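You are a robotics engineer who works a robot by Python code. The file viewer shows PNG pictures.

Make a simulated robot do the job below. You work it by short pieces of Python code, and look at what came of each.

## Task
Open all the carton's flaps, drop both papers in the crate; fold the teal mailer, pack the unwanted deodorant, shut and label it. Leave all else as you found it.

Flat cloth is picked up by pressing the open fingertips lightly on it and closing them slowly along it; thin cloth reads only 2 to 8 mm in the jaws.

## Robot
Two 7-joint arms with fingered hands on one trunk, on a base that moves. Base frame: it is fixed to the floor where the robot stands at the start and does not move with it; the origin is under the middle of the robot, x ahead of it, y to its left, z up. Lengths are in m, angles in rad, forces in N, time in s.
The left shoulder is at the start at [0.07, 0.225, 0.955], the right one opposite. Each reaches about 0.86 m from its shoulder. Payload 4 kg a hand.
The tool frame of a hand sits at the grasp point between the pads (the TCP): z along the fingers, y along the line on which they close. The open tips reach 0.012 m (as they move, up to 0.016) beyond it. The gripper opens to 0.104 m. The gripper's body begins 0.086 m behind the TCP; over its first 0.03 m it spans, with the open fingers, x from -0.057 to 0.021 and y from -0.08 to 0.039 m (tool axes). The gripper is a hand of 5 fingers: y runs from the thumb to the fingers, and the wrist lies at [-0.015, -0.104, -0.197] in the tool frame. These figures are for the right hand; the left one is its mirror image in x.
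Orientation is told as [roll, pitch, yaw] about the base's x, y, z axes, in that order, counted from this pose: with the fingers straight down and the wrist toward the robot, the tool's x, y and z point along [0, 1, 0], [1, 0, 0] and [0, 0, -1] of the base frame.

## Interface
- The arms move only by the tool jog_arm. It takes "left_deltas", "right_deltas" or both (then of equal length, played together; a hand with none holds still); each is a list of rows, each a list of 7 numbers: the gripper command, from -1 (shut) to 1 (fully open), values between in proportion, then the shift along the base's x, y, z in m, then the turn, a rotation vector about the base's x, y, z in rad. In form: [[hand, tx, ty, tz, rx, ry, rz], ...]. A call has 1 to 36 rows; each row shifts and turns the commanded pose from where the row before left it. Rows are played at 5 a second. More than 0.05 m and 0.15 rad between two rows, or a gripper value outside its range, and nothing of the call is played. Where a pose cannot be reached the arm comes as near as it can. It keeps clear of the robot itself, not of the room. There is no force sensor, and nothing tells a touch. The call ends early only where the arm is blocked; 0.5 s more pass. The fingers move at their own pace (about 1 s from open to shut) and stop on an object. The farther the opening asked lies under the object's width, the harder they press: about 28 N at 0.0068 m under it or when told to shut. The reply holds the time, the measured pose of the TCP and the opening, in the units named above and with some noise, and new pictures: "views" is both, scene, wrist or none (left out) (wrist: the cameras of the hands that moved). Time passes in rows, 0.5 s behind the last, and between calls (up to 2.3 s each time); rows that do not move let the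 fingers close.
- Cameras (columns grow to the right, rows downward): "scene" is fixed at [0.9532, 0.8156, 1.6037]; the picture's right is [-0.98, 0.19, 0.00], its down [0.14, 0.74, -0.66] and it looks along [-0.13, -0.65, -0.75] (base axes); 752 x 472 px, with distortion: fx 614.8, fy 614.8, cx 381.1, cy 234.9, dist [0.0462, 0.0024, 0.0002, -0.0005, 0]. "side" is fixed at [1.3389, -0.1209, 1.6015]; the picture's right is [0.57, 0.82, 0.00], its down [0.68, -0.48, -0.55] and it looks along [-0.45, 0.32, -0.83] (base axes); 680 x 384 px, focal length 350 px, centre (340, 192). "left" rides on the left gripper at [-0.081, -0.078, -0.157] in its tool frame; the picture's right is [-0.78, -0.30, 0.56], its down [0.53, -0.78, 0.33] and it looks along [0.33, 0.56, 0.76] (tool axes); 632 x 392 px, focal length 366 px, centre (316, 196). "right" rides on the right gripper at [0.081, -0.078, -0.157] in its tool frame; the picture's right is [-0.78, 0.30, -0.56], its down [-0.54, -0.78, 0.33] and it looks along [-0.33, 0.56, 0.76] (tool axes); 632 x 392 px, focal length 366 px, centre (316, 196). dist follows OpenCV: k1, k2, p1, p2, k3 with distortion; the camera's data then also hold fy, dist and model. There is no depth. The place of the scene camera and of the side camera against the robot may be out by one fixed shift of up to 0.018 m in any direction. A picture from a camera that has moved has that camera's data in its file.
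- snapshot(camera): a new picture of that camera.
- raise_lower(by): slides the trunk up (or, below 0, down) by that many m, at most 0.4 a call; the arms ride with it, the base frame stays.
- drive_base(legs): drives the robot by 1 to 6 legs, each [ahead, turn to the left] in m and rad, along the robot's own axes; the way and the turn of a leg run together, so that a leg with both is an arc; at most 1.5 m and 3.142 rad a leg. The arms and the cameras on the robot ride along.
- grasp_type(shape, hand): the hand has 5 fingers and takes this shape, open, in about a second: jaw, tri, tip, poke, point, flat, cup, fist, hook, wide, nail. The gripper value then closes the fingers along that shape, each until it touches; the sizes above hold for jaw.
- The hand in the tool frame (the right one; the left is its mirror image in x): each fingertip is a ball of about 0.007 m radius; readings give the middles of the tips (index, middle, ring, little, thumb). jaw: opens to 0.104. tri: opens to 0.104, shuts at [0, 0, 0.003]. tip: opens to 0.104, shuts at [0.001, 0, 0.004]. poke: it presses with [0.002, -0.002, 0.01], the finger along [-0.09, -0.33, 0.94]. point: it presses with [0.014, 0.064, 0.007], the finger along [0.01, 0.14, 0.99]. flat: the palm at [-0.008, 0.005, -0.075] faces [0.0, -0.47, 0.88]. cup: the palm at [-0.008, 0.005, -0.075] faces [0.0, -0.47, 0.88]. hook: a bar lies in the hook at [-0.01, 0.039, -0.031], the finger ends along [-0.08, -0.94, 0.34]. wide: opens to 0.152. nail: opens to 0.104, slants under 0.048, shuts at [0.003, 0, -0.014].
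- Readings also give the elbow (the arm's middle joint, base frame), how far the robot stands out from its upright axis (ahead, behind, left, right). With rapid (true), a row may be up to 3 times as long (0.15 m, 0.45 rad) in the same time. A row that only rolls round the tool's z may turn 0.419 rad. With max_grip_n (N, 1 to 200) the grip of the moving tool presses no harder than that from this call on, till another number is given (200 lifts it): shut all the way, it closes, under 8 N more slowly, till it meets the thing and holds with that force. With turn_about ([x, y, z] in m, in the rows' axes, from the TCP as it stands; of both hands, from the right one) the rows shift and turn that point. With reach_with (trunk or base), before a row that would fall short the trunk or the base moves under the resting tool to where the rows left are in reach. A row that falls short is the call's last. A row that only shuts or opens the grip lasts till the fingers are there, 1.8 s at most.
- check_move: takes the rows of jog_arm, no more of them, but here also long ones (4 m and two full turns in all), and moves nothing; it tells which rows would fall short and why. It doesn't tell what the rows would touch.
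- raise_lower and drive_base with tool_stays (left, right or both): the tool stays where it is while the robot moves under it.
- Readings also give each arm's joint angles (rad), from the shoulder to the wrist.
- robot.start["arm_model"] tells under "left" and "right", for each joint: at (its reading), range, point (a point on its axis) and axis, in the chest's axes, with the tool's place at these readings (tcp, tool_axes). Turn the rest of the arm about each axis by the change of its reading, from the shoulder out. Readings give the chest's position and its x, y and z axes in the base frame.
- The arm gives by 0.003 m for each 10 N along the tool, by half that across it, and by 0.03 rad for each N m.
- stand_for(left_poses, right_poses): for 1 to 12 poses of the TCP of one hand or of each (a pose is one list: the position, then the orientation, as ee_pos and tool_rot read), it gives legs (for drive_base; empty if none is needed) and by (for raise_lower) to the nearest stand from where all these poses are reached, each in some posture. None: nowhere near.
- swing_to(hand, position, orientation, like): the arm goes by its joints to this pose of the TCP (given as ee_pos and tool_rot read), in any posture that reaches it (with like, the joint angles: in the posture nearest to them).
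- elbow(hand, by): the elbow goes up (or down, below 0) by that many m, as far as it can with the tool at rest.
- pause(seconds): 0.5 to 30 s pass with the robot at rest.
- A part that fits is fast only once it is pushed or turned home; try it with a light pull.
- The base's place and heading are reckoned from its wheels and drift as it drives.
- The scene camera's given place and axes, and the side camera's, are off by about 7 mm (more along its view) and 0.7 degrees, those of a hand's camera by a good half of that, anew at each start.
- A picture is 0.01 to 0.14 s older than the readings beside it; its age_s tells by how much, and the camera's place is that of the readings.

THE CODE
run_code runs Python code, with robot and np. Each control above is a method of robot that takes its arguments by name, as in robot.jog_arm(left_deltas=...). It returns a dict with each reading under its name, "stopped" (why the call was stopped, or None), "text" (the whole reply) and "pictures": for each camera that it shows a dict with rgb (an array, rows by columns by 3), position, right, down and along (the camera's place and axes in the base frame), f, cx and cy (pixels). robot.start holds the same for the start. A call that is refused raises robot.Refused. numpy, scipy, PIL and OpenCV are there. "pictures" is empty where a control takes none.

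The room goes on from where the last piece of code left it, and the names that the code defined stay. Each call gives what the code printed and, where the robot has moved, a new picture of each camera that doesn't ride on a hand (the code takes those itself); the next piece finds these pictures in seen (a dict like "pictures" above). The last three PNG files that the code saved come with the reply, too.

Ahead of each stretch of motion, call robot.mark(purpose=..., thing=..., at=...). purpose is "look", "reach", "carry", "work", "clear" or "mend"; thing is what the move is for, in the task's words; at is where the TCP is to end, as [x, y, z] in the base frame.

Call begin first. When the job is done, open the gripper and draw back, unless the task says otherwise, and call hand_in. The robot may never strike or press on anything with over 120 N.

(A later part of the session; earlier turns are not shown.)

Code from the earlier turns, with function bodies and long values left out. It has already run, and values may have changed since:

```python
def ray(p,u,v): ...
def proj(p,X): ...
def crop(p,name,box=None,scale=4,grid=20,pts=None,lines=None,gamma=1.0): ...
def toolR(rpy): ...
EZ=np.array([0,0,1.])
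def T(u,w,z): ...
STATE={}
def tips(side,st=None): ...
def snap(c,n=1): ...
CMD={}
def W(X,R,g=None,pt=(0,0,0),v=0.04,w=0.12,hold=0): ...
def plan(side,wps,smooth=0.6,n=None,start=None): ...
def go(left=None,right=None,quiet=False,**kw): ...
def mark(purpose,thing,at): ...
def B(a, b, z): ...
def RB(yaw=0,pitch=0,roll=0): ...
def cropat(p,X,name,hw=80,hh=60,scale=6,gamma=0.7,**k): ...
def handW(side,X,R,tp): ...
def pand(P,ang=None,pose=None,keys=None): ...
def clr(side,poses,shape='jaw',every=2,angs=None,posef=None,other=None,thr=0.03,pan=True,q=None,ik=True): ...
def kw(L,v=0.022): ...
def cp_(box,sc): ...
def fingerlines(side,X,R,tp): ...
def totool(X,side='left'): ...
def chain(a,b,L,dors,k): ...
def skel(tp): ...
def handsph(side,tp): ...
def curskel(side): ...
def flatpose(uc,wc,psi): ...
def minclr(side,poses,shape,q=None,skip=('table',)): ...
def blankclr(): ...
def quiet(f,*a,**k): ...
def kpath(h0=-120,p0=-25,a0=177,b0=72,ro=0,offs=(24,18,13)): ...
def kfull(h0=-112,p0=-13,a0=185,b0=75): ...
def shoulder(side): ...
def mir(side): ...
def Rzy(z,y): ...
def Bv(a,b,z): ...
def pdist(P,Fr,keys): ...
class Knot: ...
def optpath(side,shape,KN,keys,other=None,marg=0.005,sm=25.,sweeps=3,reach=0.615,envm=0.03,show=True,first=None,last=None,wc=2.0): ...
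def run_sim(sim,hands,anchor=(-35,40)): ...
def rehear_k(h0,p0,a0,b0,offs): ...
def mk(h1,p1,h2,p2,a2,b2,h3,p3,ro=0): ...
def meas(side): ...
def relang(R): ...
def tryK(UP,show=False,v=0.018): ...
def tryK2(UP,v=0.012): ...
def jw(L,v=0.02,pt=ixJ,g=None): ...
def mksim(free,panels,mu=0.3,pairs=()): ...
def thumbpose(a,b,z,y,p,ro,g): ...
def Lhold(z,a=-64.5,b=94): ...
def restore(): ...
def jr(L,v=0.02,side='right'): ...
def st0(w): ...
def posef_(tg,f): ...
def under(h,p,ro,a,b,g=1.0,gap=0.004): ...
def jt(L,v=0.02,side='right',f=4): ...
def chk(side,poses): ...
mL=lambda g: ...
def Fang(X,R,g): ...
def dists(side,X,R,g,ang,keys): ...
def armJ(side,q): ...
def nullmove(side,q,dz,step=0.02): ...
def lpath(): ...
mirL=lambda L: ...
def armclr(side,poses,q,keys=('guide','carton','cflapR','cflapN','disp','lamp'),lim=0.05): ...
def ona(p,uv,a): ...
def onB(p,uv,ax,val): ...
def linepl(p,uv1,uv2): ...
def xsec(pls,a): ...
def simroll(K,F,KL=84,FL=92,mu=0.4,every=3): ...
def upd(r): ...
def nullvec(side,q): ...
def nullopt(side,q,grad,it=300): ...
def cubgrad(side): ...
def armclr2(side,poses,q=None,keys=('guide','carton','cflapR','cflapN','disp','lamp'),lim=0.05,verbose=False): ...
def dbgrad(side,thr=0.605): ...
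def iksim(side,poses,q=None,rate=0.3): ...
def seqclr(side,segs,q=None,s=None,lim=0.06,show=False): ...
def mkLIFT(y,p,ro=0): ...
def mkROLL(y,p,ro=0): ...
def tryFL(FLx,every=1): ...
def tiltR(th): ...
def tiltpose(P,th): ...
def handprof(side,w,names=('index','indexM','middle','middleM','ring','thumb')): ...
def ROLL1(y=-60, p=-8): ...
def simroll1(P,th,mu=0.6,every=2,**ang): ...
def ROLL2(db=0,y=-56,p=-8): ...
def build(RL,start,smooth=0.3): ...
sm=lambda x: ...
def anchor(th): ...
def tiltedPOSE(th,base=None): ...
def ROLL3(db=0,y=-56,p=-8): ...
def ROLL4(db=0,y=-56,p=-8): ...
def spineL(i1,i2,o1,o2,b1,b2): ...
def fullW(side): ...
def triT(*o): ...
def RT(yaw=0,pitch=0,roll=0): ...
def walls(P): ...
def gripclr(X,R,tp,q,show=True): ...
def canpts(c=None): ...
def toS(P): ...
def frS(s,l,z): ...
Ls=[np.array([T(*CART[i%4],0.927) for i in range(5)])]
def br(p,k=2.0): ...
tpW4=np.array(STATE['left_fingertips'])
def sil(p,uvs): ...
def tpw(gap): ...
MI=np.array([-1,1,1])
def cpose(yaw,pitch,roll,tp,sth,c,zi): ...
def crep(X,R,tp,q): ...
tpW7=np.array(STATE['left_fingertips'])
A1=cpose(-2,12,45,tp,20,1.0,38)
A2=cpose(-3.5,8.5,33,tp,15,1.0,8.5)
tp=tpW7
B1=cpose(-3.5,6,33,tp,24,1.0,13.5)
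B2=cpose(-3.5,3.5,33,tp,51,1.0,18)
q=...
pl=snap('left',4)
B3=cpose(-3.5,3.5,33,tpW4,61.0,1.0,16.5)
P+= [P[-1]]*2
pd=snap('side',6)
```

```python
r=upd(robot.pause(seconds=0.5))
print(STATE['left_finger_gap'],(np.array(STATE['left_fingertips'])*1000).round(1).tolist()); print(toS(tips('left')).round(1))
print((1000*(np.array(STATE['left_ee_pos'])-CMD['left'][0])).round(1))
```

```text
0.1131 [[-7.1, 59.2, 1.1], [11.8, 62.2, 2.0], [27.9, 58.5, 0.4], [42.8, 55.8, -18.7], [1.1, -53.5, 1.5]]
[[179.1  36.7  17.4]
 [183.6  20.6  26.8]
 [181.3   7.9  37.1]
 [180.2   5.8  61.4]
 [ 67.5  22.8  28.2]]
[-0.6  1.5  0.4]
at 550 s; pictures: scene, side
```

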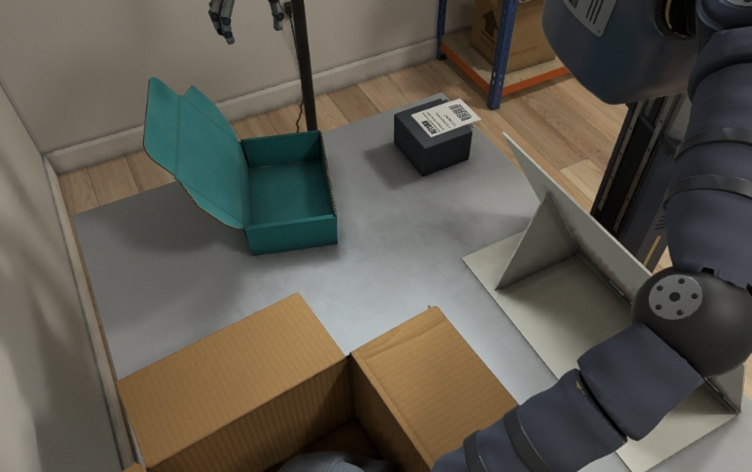

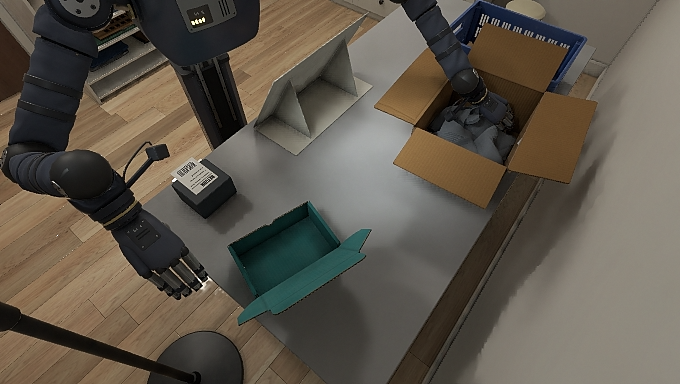

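```python
X0,R0_,g0=CMD['left']
mark('carry','deodorant',B(0,0,20))
Xl=X0+0.072*EZ+(frS(0,3,0)-frS(0,0,0))+(frS(-6,0,0)-frS(0,0,0))
P=plan('left',[W(X0+0.02*EZ+(frS(0,1.5,0)-frS(0,0,0)),R0_,0.33,v=0.005),W(Xl,R0_,0.33,v=0.010)])
print(len(P))
r=go(left=P)
print((np.array(STATE['left_fingertips'])*1000).round(1).tolist()); print(toS(tips('left')).round(1))
pl=snap('left',4); pd=snap('side',6)
crop(br(pl,1.8),'a.png',None,2,20,gamma=0.75,pts=tips('left'))
crop(pd,'b.png',(400,40,560,190),7,20,gamma=0.6,pts=tips('left'),lines=Ls)
```

```text
12
left at T [0.6289 0.9024 0.8506] err mm [-1.3  1.1 -0.7] rot err [ 0.002 -0.     0.003] gap 0.0968 elbow [0.27  0.858 1.185] q [1.267, 1.072, -1.813, 1.124, 0.702, -0.78, 0.695]
t 552.4 chest z 1.2409
[[-6.0, 57.0, 3.1], [11.0, 57.9, 4.5], [27.6, 58.0, 0.7], [42.8, 55.8, -18.7], [0.3, -59.1, 1.7]]
[[170.2  37.6  87.3]
 [172.4  22.7  95.4]
 [174.   10.9 107.6]
 [173.4   8.8 132.2]
 [ 55.   26.4  98.9]]
at 552 s; pictures: scene, side, a.png, b.png
```

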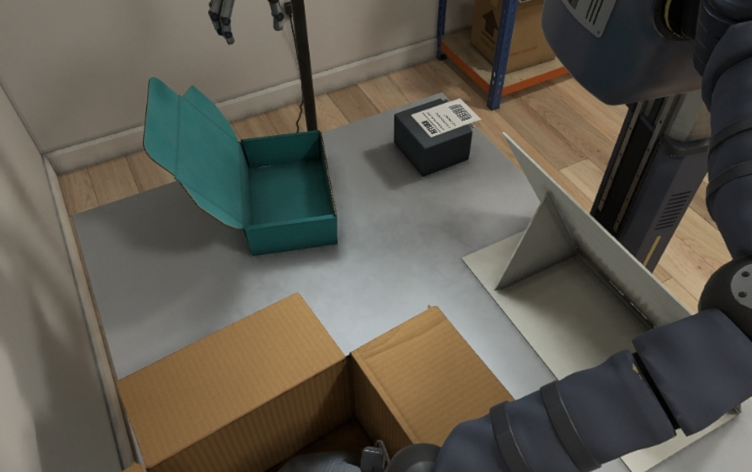

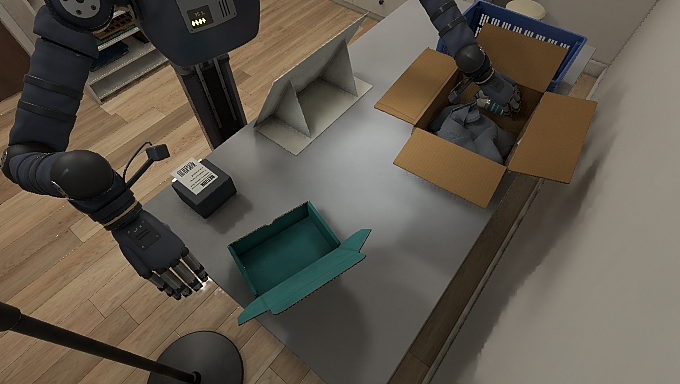

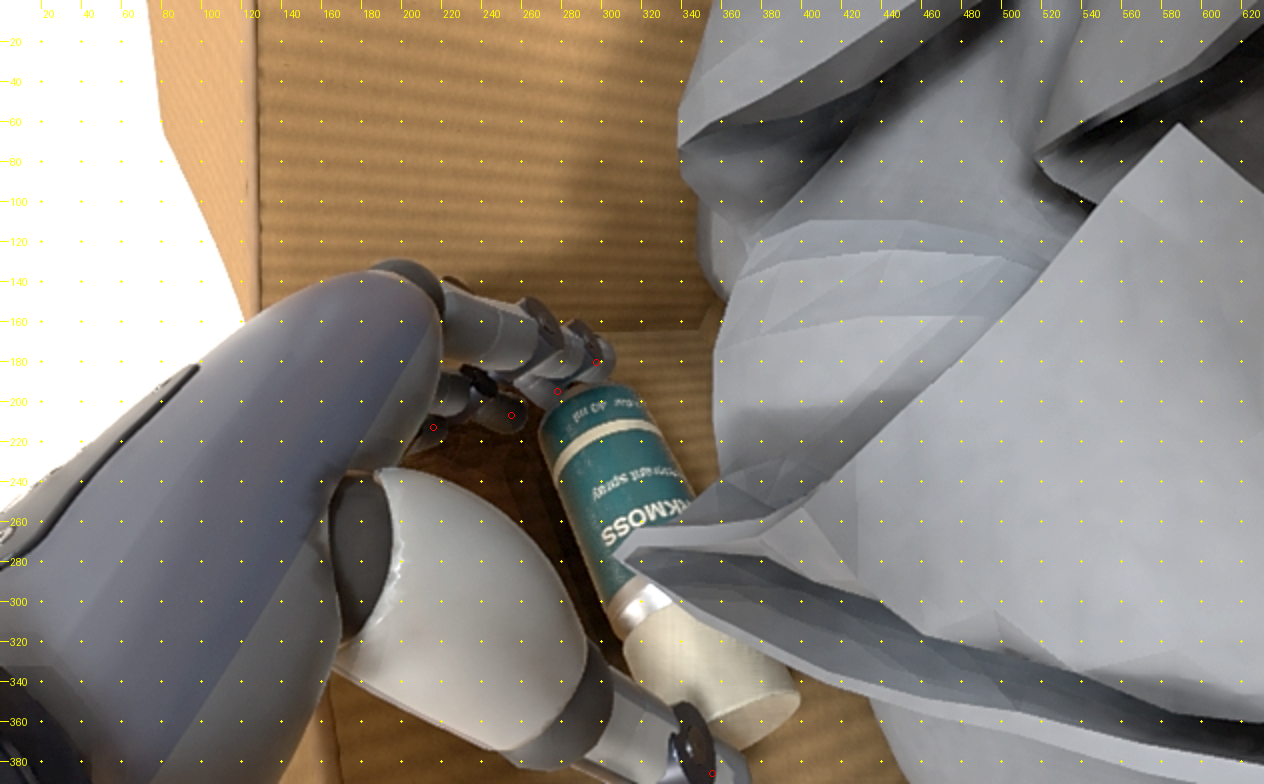

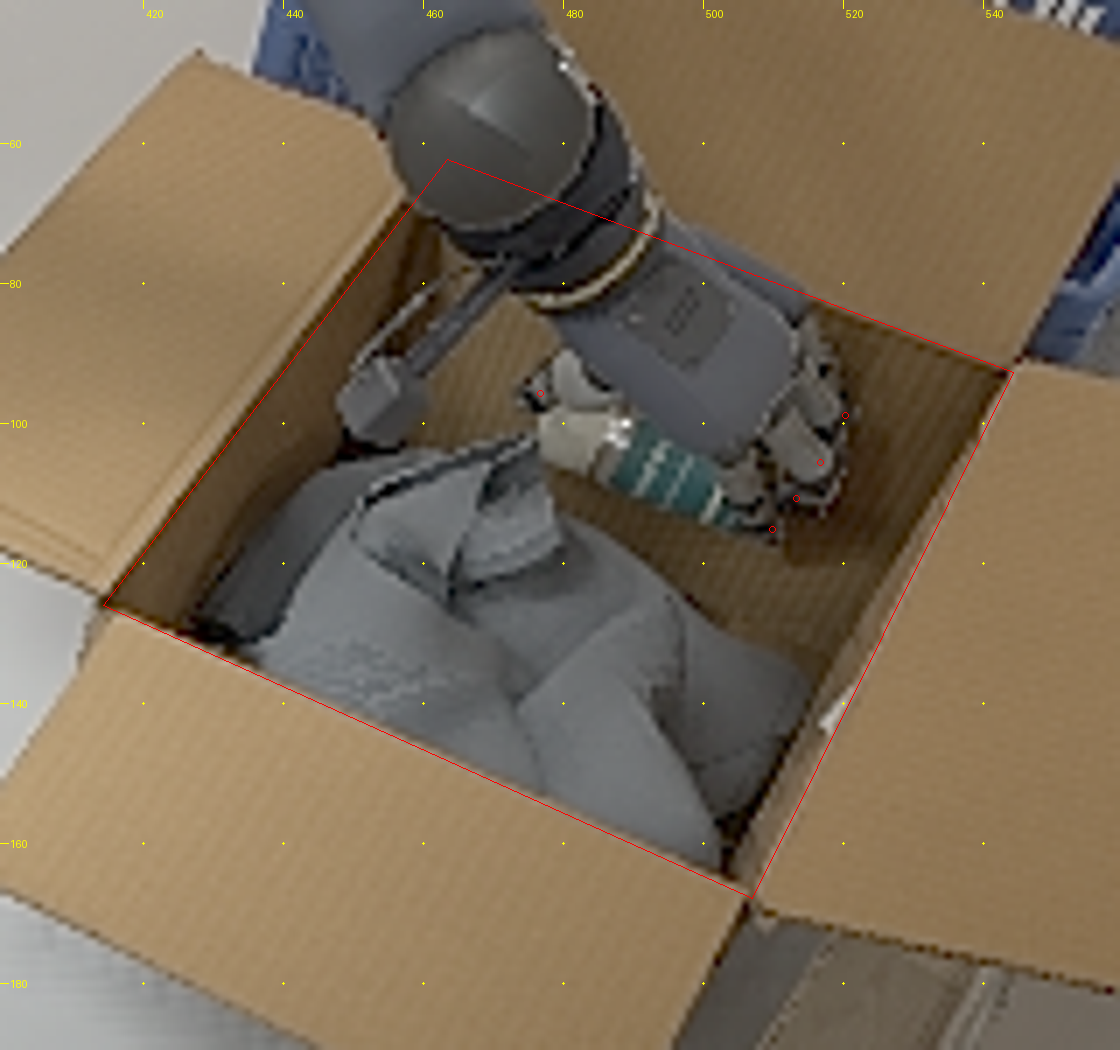

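```python
pl_a=pl
r=upd(robot.pause(seconds=0.5))
print(STATE['left_finger_gap'],(np.array(STATE['left_fingertips'])*1000).round(1).tolist())
pl=snap('left',4); pd=snap('side',8)
X=np.array(STATE['left_ee_pos']); R=toolR(STATE['left_tool_rot'])
def cant(c0,c1,r=0.0175,X=None,R=None):
    c0=np.array(c0)/1000.;c1=np.array(c1)/1000.; ax=(c1-c0)/np.linalg.norm(c1-c0); e1=np.cross(ax,[0,0,1.]); e1/=np.linalg.norm(e1); e2=np.cross(ax,e1)
    return [X+np.array([c+r*(np.cos(t)*e1+np.sin(t)*e2) for t in np.linspace(0,2*np.pi,33)])@R.T for c in (c0,c1)]
LL=cant((0,-52,14),(2,52,15),X=X,R=R)
crop(br(pl_a,1.5),'a.png',(250,150,420,392),4,20,gamma=0.75,lines=LL)
crop(br(pl,1.5),'b.png',(250,150,420,392),4,20,gamma=0.75,lines=LL,pts=tips('left'))
crop(pd,'c.png',(465,80,525,125),16,10,gamma=0.6,pts=tips('left'),lines=LL)
```

```text
0.0969 [[-6.0, 57.0, 3.1], [11.0, 57.9, 4.5], [27.6, 58.0, 0.7], [42.8, 55.8, -18.7], [-0.2, -57.4, 1.4]]
at 553 s; pictures: scene, side, a.png, b.png, c.png
```

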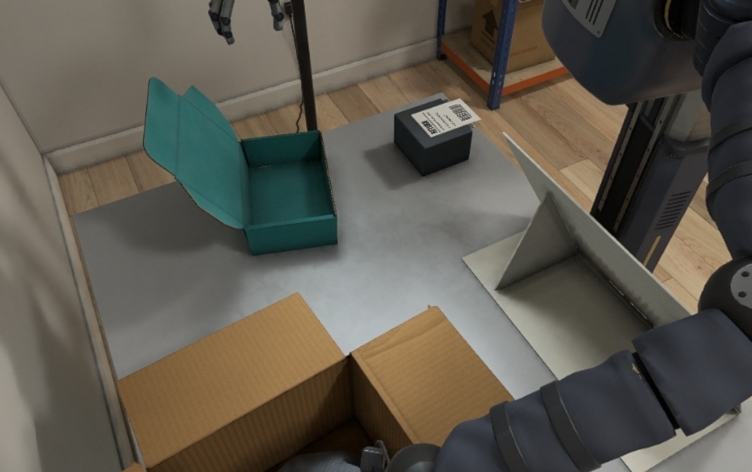

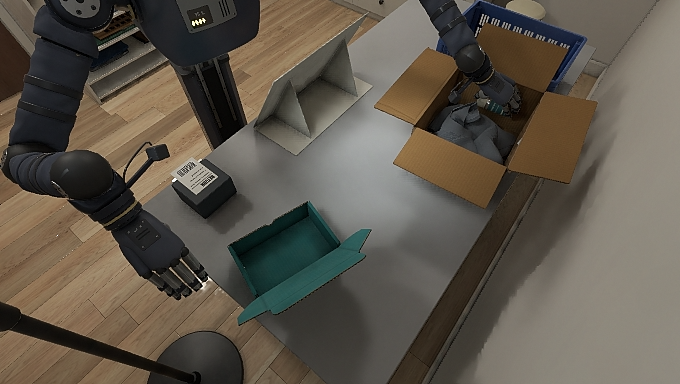

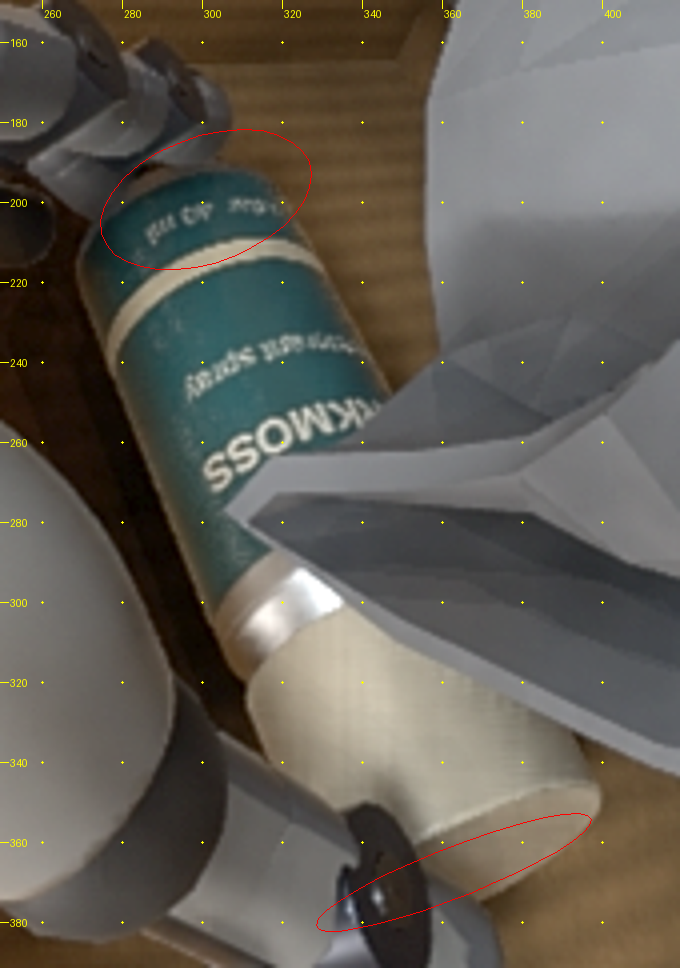

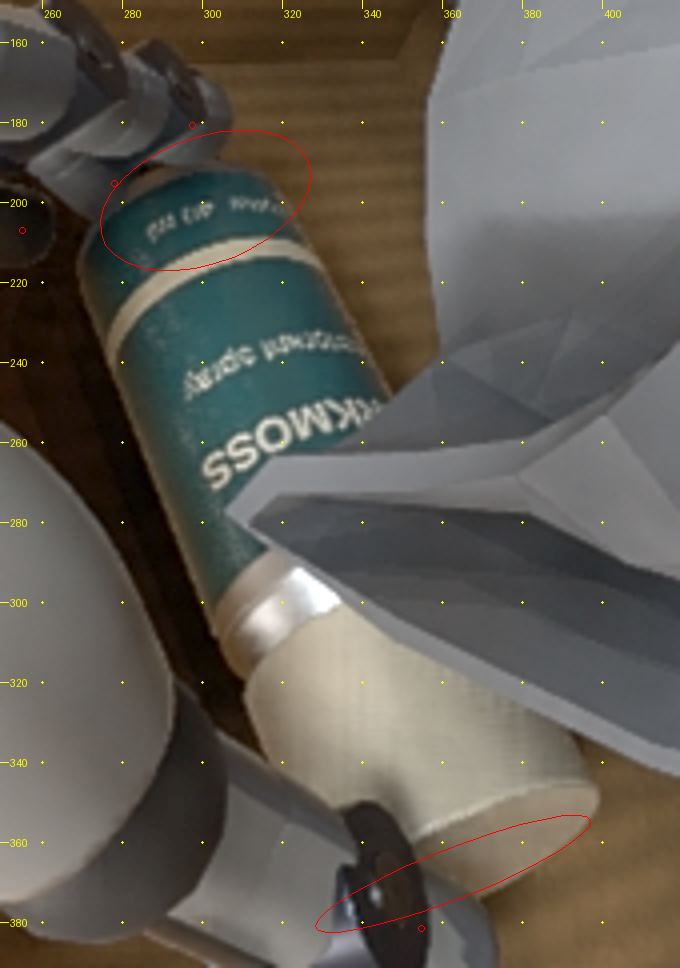

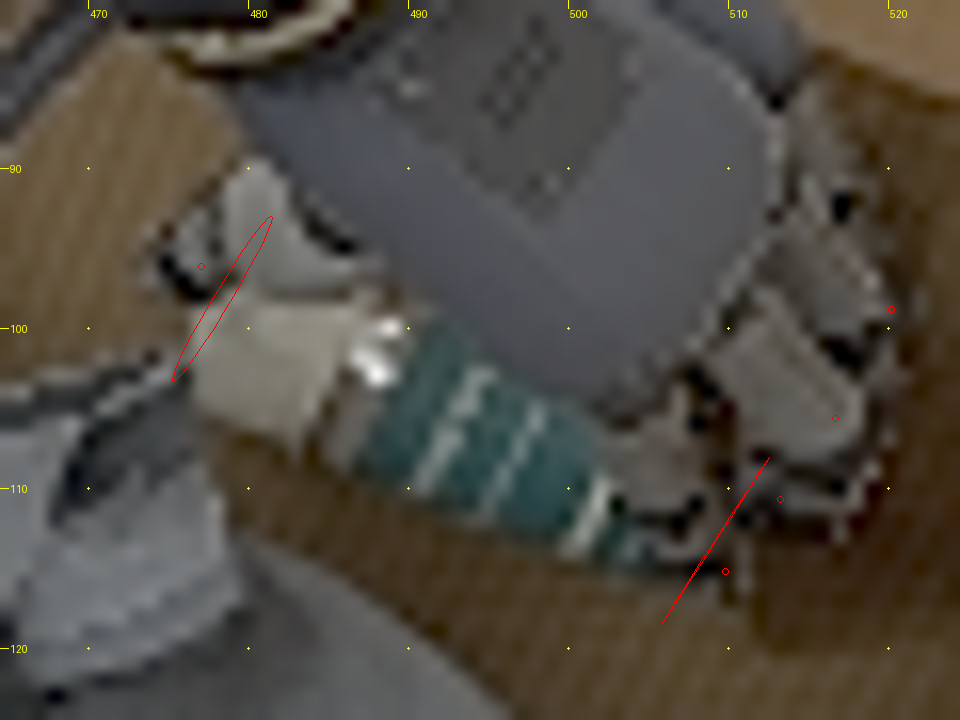

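```python
from scipy.optimize import least_squares
capp=np.array([(399,349),(390,345.7),(372,350),(355,358.5),(385,367),(372,374),(396,357)],float)
basp=np.array([(269,215),(274,203),(285,195),(300,191.3),(315,194)],float)
silp=np.array([(278,240),(302,300),(331,216),(347,248)],float)
def canres(x,p,X,R):
    c0=x[:3]; ax=np.array([x[3],1,x[4]]); ax/=np.linalg.norm(ax); c1=c0+ax*x[5]
    out=[]
    for c,rr,pp in ((0,x[6],capp),(1,0.0175,basp)):
        e1=np.cross(ax,[0,0,1.]); e1/=np.linalg.norm(e1); e2=np.cross(ax,e1); t=np.linspace(0,2*np.pi,720)[:,None]
        uv=proj(p,X+((c0,c1)[c]/1000+rr*(np.cos(t)*e1+np.sin(t)*e2))@R.T)
        out+=list(np.linalg.norm(uv[None]-pp[:,None],axis=2).min(1))
    for u,v in silp:
        o,d=ray(p,u,v); n=np.cross(d,R@ax); n/=np.linalg.norm(n); out.append((abs((X+R@c0/1000-o)@n)-0.0175)*2000)
    out+=[(x[5]-104.5)/1.0,(x[6]-0.0168)*1500]
    return np.array(out)
f=least_squares(canres,[0,-48,16,0.05,-0.08,104.5,0.0168],args=(pl,X,R),x_scale=[1,1,1,.01,.01,1,.001],diff_step=1e-3)
x=f.x; ax=np.array([x[3],1,x[4]]); ax/=np.linalg.norm(ax); CC0=x[:3]; CC1=CC0+ax*x[5]
print(CC0.round(1),CC1.round(1),x[5:],np.abs(f.fun).round(1))
tpc=np.array(STATE['left_fingertips'])*1000
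for t,c in ((tpc[4],CC0),(tpc[0],CC1),(tpc[1],CC1)):
    d=t-c; print('axial',(d@ax).round(1),'radial',np.linalg.norm(d-(d@ax)*ax).round(1))
LL=cant(CC0,CC1,X=X,R=R)
crop(br(pl,1.5),'b.png',(250,150,420,392),4,20,gamma=0.75,lines=LL,pts=tips('left'))
crop(pd,'c.png',(465,80,525,125),16,10,gamma=0.6,pts=tips('left'),lines=LL)
```

```text
[-11.3 -54.   -4.3] [-0.2 53.5 -3.7] [108.0742   0.0176] [2.9 0.5 1.4 1.3 3.  2.9 1.  9.2 3.3 9.7 5.3 7.9 3.8 4.1 2.9 3.8 3.6 1.1]
axial -2.2 radial 12.7
axial 3.0 radial 9.2
axial 5.6 radial 13.5
at 553 s; pictures: b.png, c.png
```

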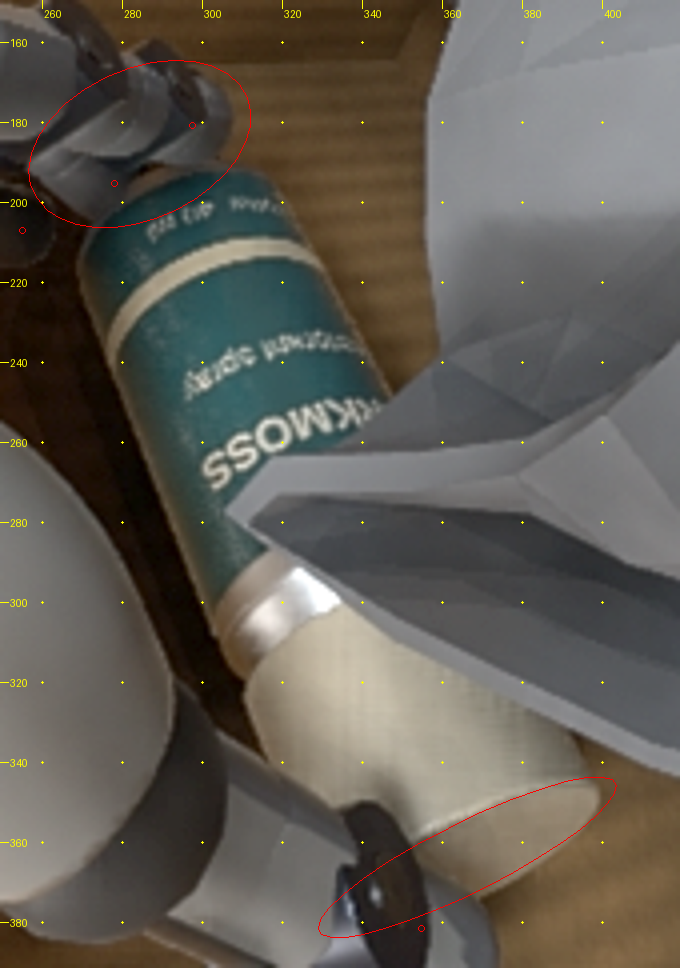

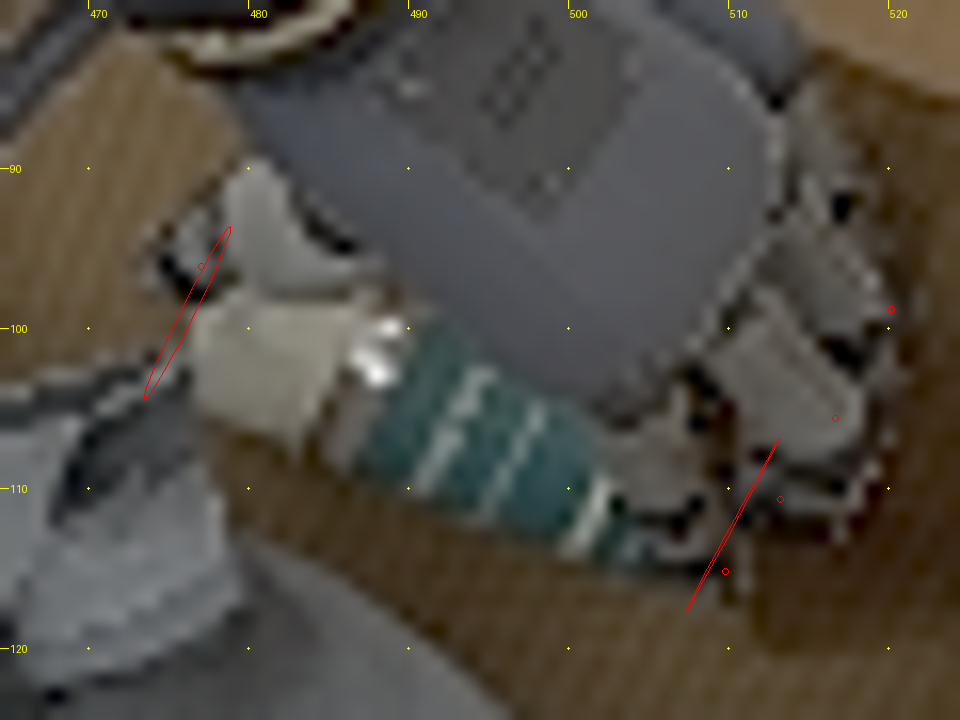

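```python
def canres(x,p,X,R):
    c0=x[:3]; ax=np.array([x[3],1,x[4]]); ax/=np.linalg.norm(ax); c1=c0+ax*x[5]
    out=[]
    for c,rr,pp in ((0,x[6]/1000,capp),(1,0.0172,basp)):
        e1=np.cross(ax,[0,0,1.]); e1/=np.linalg.norm(e1); e2=np.cross(ax,e1); t=np.linspace(0,2*np.pi,1440)[:,None]
        cir=X+((c0,c1)[c]/1000+rr*(np.cos(t)*e1+np.sin(t)*e2))@R.T
        if c==1: cir=cir[((cir-(X+R@c1/1000))@(np.array(p['position'])-(X+R@c1/1000)))>-0.0005]
        uv=proj(p,cir)
        out+=list(np.linalg.norm(uv[None]-pp[:,None],axis=2).min(1))
    for u,v in silp:
        o,d=ray(p,u,v); n=np.cross(d,R@ax); n/=np.linalg.norm(n); out.append((abs((X+R@c0/1000-o)@n)-0.0172)*2000)
    out+=[(x[5]-101)/4.0,(x[6]-16)/1.0]
    return np.array(out)
best=None
for z0 in (6,14,22):
  for x0 in (-6,4):
    f=least_squares(canres,[x0,-47,z0,0.08,-0.05,98,16],args=(pl,X,R),x_scale=[1,1,1,.01,.01,1,1],diff_step=1e-2)
    if best is None or f.cost<best.cost: best=f
f=best;x=f.x; ax=np.array([x[3],1,x[4]]); ax/=np.linalg.norm(ax); CC0=x[:3]; CC1=CC0+ax*x[5]
print(CC0.round(1),CC1.round(1),x[5:],np.abs(f.fun).round(1))
for t,c in ((tpc[4],CC0),(tpc[0],CC1),(tpc[1],CC1)):
    d=t-c; print('axial',(d@ax).round(1),'radial',np.linalg.norm(d-(d@ax)*ax).round(1))
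LL=cant(CC0,CC1,X=X,R=R)
crop(br(pl,1.5),'b.png',(250,150,420,392),4,20,gamma=0.75,lines=LL,pts=tips('left'))
crop(pd,'c.png',(465,80,525,125),16,10,gamma=0.6,pts=tips('left'),lines=LL)
```

```text
[ -7.8 -53.    4.1] [ 7.3 46.5 13.5] [101.0466  15.5236] [0.1 0.3 0.  0.1 0.5 0.2 0.3 0.7 1.1 0.3 0.9 0.9 0.2 0.8 1.2 0.5 0.  0.5]
axial -3.4 radial 8.5
axial 7.4 radial 18.5
axial 11.0 radial 10.3
at 553 s; pictures: b.png, c.png
```

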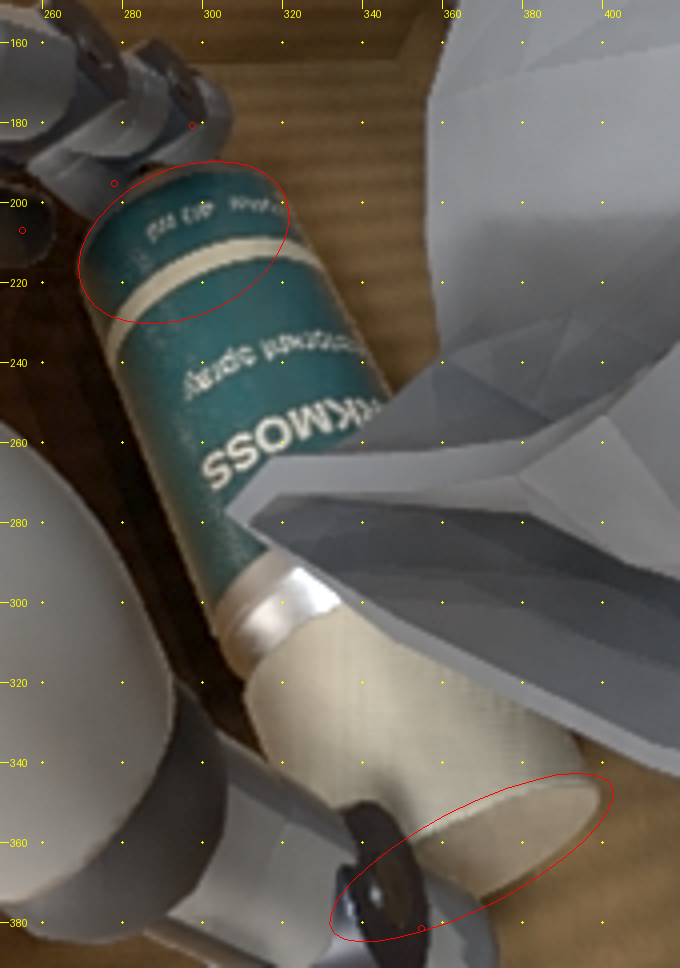

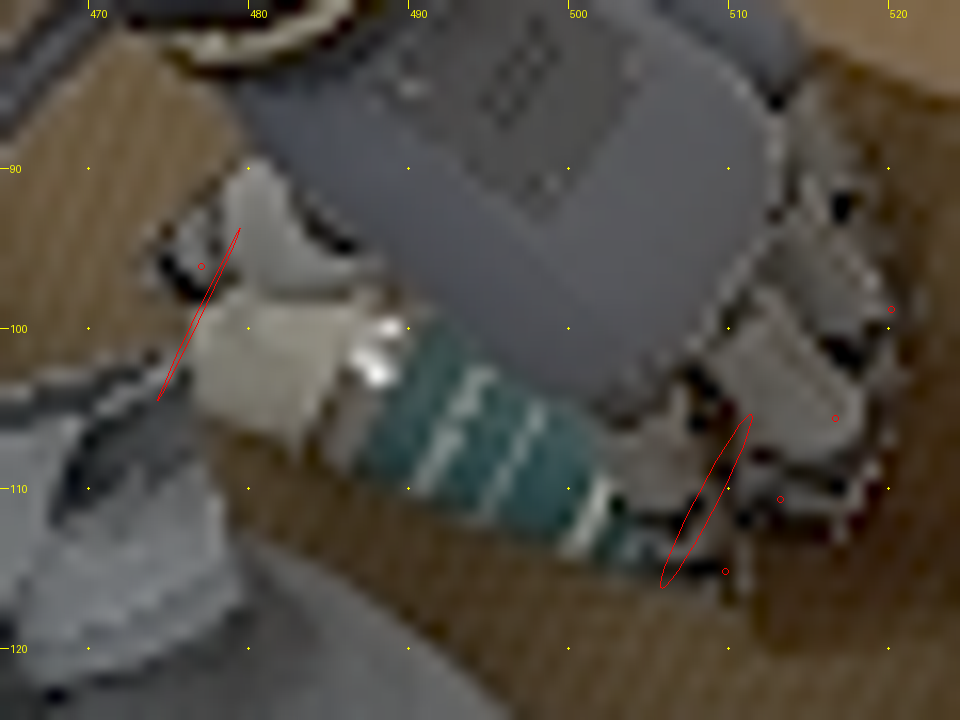

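```python
X0,R0_,g0=CMD['left']
Xa=X0+0.012*EZ+(frS(0,6,0)-frS(0,0,0)); Xb=frS(100,75,225)
P=plan('left',[W(Xa,R0_,0.27,v=0.005),W(frS(110,45,160),RT(-2,4,28),0.27,v=0.016),W(Xb,RT(-12,5,20),0.27,v=0.02,w=0.08)])
print(len(P)); q=np.array(STATE['left_joint angles'])
for X_,R_,g in P[3::3]+[P[-1]]: q=gripclr(X_,R_,tpW4*MI,q)
r=go(left=P,max_grip_n=14)
print((np.array(STATE['left_fingertips'])*1000).round(1).tolist())
X=np.array(STATE['left_ee_pos']); R=toolR(STATE['left_tool_rot'])
pl=snap('left',4); pd=snap('side',8); ps=snap('scene',4)
LL=cant(CC0,CC1,X=X,R=R)
crop(br(pl,1.3),'b.png',(230,140,440,392),4,20,gamma=0.75,lines=LL,pts=tips('left'))
cropat(pd,X,'c.png',36,27,14,pts=tips('left'),lines=LL)
```

```text
12
wF/middleM 29 wL/little 8 wN/cam 40 cflapN/cam 40 cflapL/little 21 | cam [0.551 0.731 0.967] wrist [0.537 0.8   1.047] elbow [0.261 0.864 1.175] [ 1.17  1.1  -1.6   1.16  0.68 -0.85  0.6 ] 0.0
wF/middleM 33 wL/ring 18 cflapL/ring 23 | cam [0.542 0.736 1.025] wrist [0.532 0.811 1.1  ] elbow [0.245 0.882 1.196] [ 1.24  1.19 -1.55  1.27  0.81 -0.88  0.46] 0.0001
 | cam [0.522 0.737 1.096] wrist [0.523 0.821 1.162] elbow [0.227 0.897 1.215] [ 1.34  1.27 -1.51  1.36  1.05 -0.91  0.21] 0.0
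 | cam [0.517 0.738 1.114] wrist [0.522 0.823 1.178] elbow [0.223 0.9   1.219] [ 1.36  1.29 -1.49  1.38  1.11 -0.92  0.14] 0.0
left at T [0.6181 0.8582 0.9787] err mm [-0.3  0.6 -0.3] rot err [0.004 0.001 0.002] gap 0.0942 elbow [0.231 0.898 1.235] q [1.534, 1.286, -1.712, 1.377, 1.152, -0.885, 0.168]
t 555.7 chest z 1.2392
[[-6.1, 54.6, 3.7], [10.7, 56.4, 3.9], [27.2, 55.7, 1.1], [42.0, 52.2, -18.1], [-0.2, -57.4, 1.4]]
at 556 s; pictures: scene, side, b.png, c.png
```

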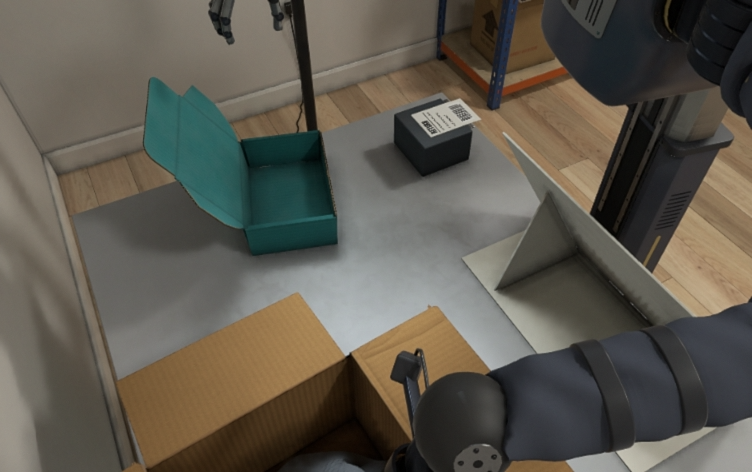

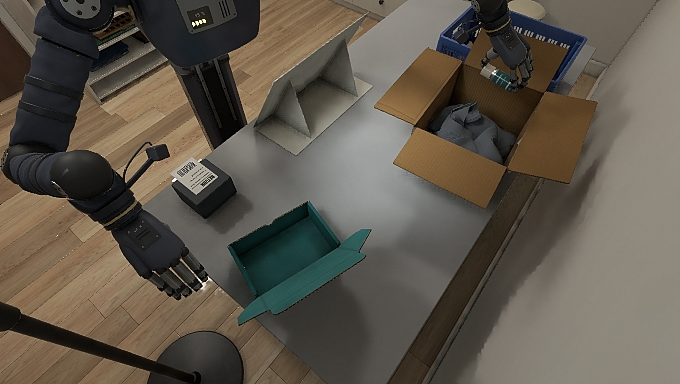

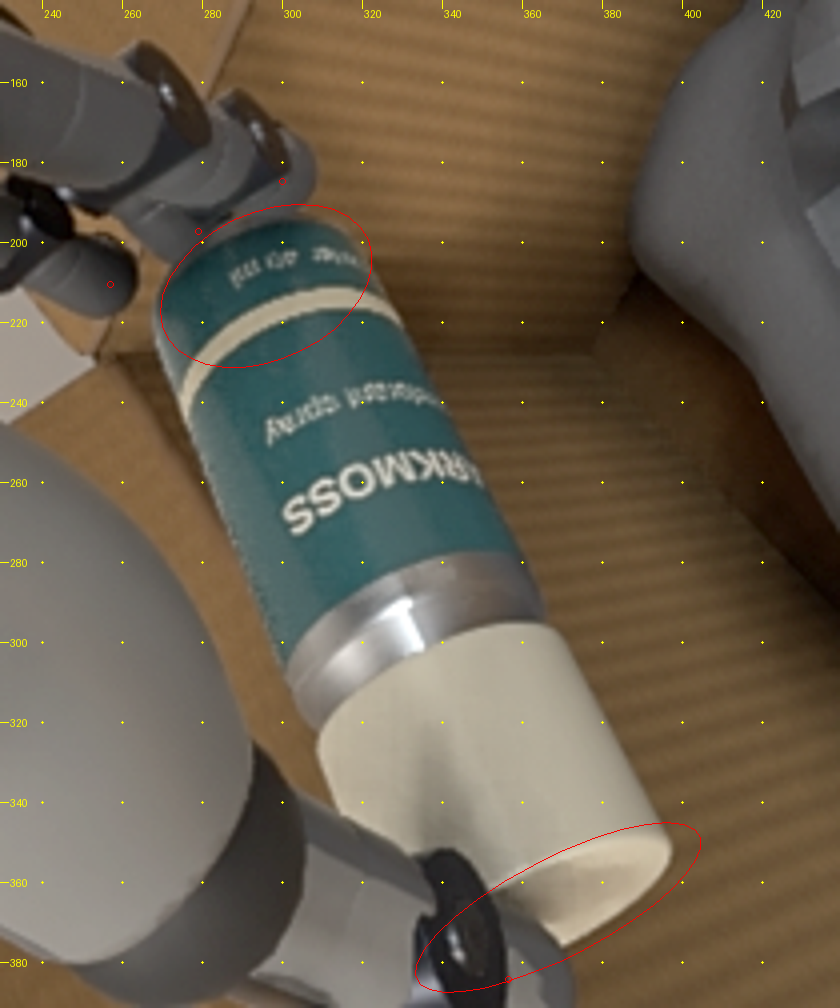

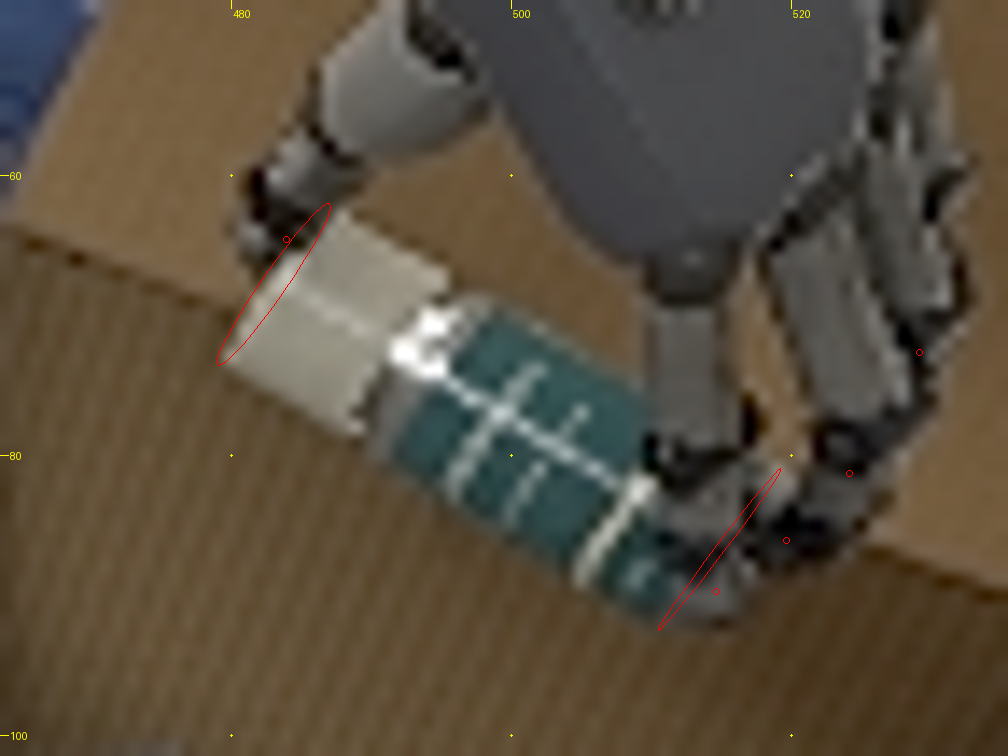

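```python
restore()
CPT=np.array([0.0005,-0.001,0.0098]); g=0.27
Rp=RB(-80,-2,15)
wps=[W(T(0.565,0.62,0.995),RT(-45,8,14),g,pt=CPT,v=0.04,w=0.10),
     W(B(12,120,190),RB(-66,6,14),g,pt=CPT,v=0.04,w=0.10),
     W(B(18,15,115),RB(-78,0,15),g,pt=CPT,v=0.03,w=0.10),
     W(B(20,8,45),Rp,g,pt=CPT,v=0.018)]
PC=plan('left',wps,smooth=1.0); print(len(PC))
clr('left',PC,'jaw',2,other=fullW('right'),thr=0.06)
print(chk('left',PC))
```

```text
28
0 [0.618 0.855 0.979] q [ 1.51  1.29 -1.68  1.39  1.15 -0.89  0.17] | 
2 [0.61  0.818 0.983] q [ 1.49  1.29 -1.64  1.48  1.15 -0.92  0.15] | 
4 [0.593 0.745 0.991] q [ 1.49  1.26 -1.6   1.62  1.18 -0.97  0.12] | 
6 [0.576 0.669 0.999] q [ 1.5   1.19 -1.58  1.71  1.23 -1.01  0.08] | 
8 [0.559 0.593 0.999] q [ 1.49  1.09 -1.57  1.77  1.24 -1.02  0.07] | 
10 [0.54  0.517 0.988] q [ 1.47  0.96 -1.57  1.81  1.21 -1.01  0.1 ] | 
12 [0.521 0.442 0.977] q [ 1.44  0.8  -1.58  1.79  1.17 -1.    0.1 ] | 
14 [0.503 0.367 0.965] q [ 1.42  0.62 -1.58  1.73  1.16 -0.98  0.07] | 
16 [0.485 0.294 0.951] q [ 1.39  0.44 -1.58  1.62  1.17 -0.95 -0.01] | 
18 [0.471 0.238 0.925] q [ 1.33  0.3  -1.59  1.49  1.16 -0.87 -0.11] | 
20 [0.459 0.193 0.891] q [ 1.26  0.19 -1.59  1.36  1.17 -0.77 -0.24] | 
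22 [0.453 0.169 0.856] q [ 1.18  0.12 -1.59  1.23  1.2  -0.69 -0.37] | 
24 [0.453 0.165 0.822] q [ 1.12  0.09 -1.59  1.14  1.23 -0.62 -0.48] | 
26 [0.453 0.163 0.805] q [ 1.08  0.07 -1.58  1.09  1.25 -0.59 -0.55] | 
27 [0.453 0.163 0.804] q [ 1.08  0.07 -1.58  1.08  1.25 -0.59 -0.55] | 
every row is in reach
left fingertips at the last pose, as now bent (base frame): [[0.982, -0.069, 0.801], [0.998, -0.067, 0.805], [1.013, -0.063, 0.812], [1.022, -0.058, 0.833], [0.969, 0.045, 0.8]]
{'stopped': None, 'text': 'every row is in reach\nleft fingertips at the last pose, as now bent (base frame): [[0.982, -0.069, 0.801], [0.998, -0.067, 0.805], [1.013, -0.063, 0.812], [1.022, -0.058, 0.833], [0.969, 0.045, 0.8]]', 'every row is in reach': '', 'left fingertips at the last pose, as now bent (base frame)': [[0.982, -0.069, 0.801], [0.998, -0.067, 0.805], [1.013, -0.063, 0.812], [1.022, -0.058, 0.833], [0.969, 0.045, 0.8]], 'pictures': {}}
at 556 s; pictures: scene, side
```

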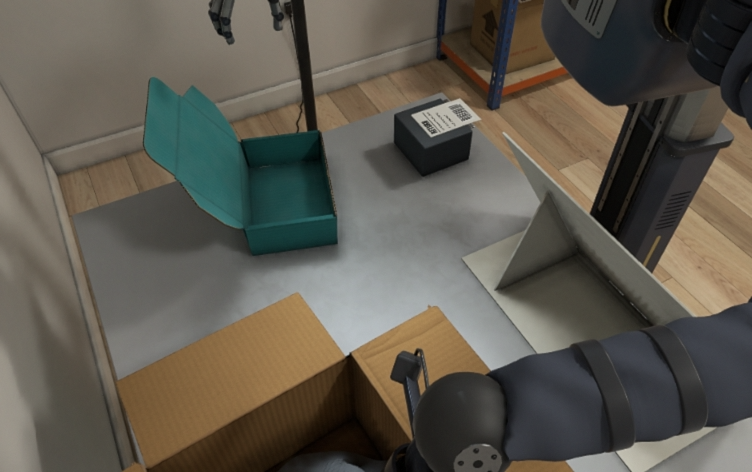

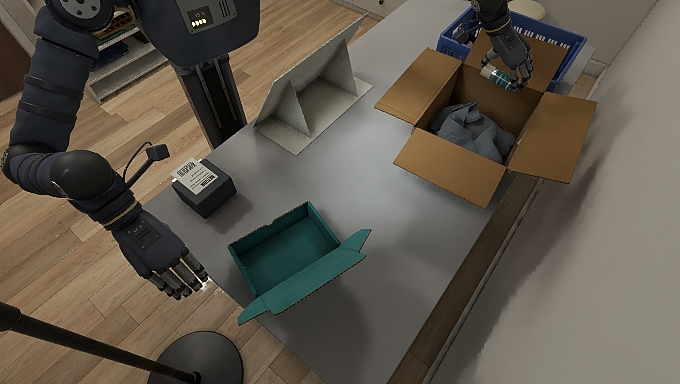

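```python
wps2=wps[:3]+[W(B(20,8,40),Rp,g,pt=CPT,v=0.018),W(B(20,8,20.5),Rp,g,pt=CPT,v=0.007)]
PC=plan('left',wps2,smooth=1.0); print(len(PC))
m={}
for X_,R_,g_ in PC[14:]:
    S,L=handW('left',X_,R_,tpW4*MI); D=pand(S[:,:3],None,None)
    for k in ('lid','DL','DR','tuck','K','F','L2','L3','R3'):
        d=(D[k]-S[:,3]).min(); m[k]=min(m.get(k,9),round(1000*d))if k in m else round(1000*d)
print(m)
mark('carry','deodorant',PC[-1][0])
r=go(left=PC)
print((np.array(STATE['left_fingertips'])*1000).round(1).tolist())
X=np.array(STATE['left_ee_pos']); R=toolR(STATE['left_tool_rot'])
pl=snap('left',4); pd=snap('side',6); ps=snap('scene',4); pr=snap('right',4)
LL=cant((-6,-50,6),(7,48,13.5),X=X,R=R)
crop(br(pl,1.3),'a.png',None,2,20,gamma=0.75,lines=LL,pts=tips('left'))
cropat(ps,X,'b.png',90,70,6,pts=tips('left'),lines=LL)
crop(pr,'c.png',None,2,20,gamma=0.75,lines=LL)
```

```text
31
{'lid': 8, 'DL': 63, 'DR': 51, 'tuck': 83, 'K': 7, 'F': 47, 'L2': 34, 'L3': 33, 'R3': 41}
left at T [0.4523 0.1624 0.7821] err mm [-0.2 -0.7  2.2] rot err [0.005 0.002 0.001] gap 0.0914 elbow [0.334 0.547 1.088] q [1.114, 0.037, -1.719, 1.009, 1.374, -0.489, -0.579]
t 562.2 chest z 1.2399
[[-6.1, 54.6, 3.7], [10.7, 56.0, 2.6], [27.2, 55.7, 1.1], [42.0, 52.2, -18.1], [1.2, -58.4, 0.6]]
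at 562 s; pictures: scene, side, a.png, b.png, c.png
```

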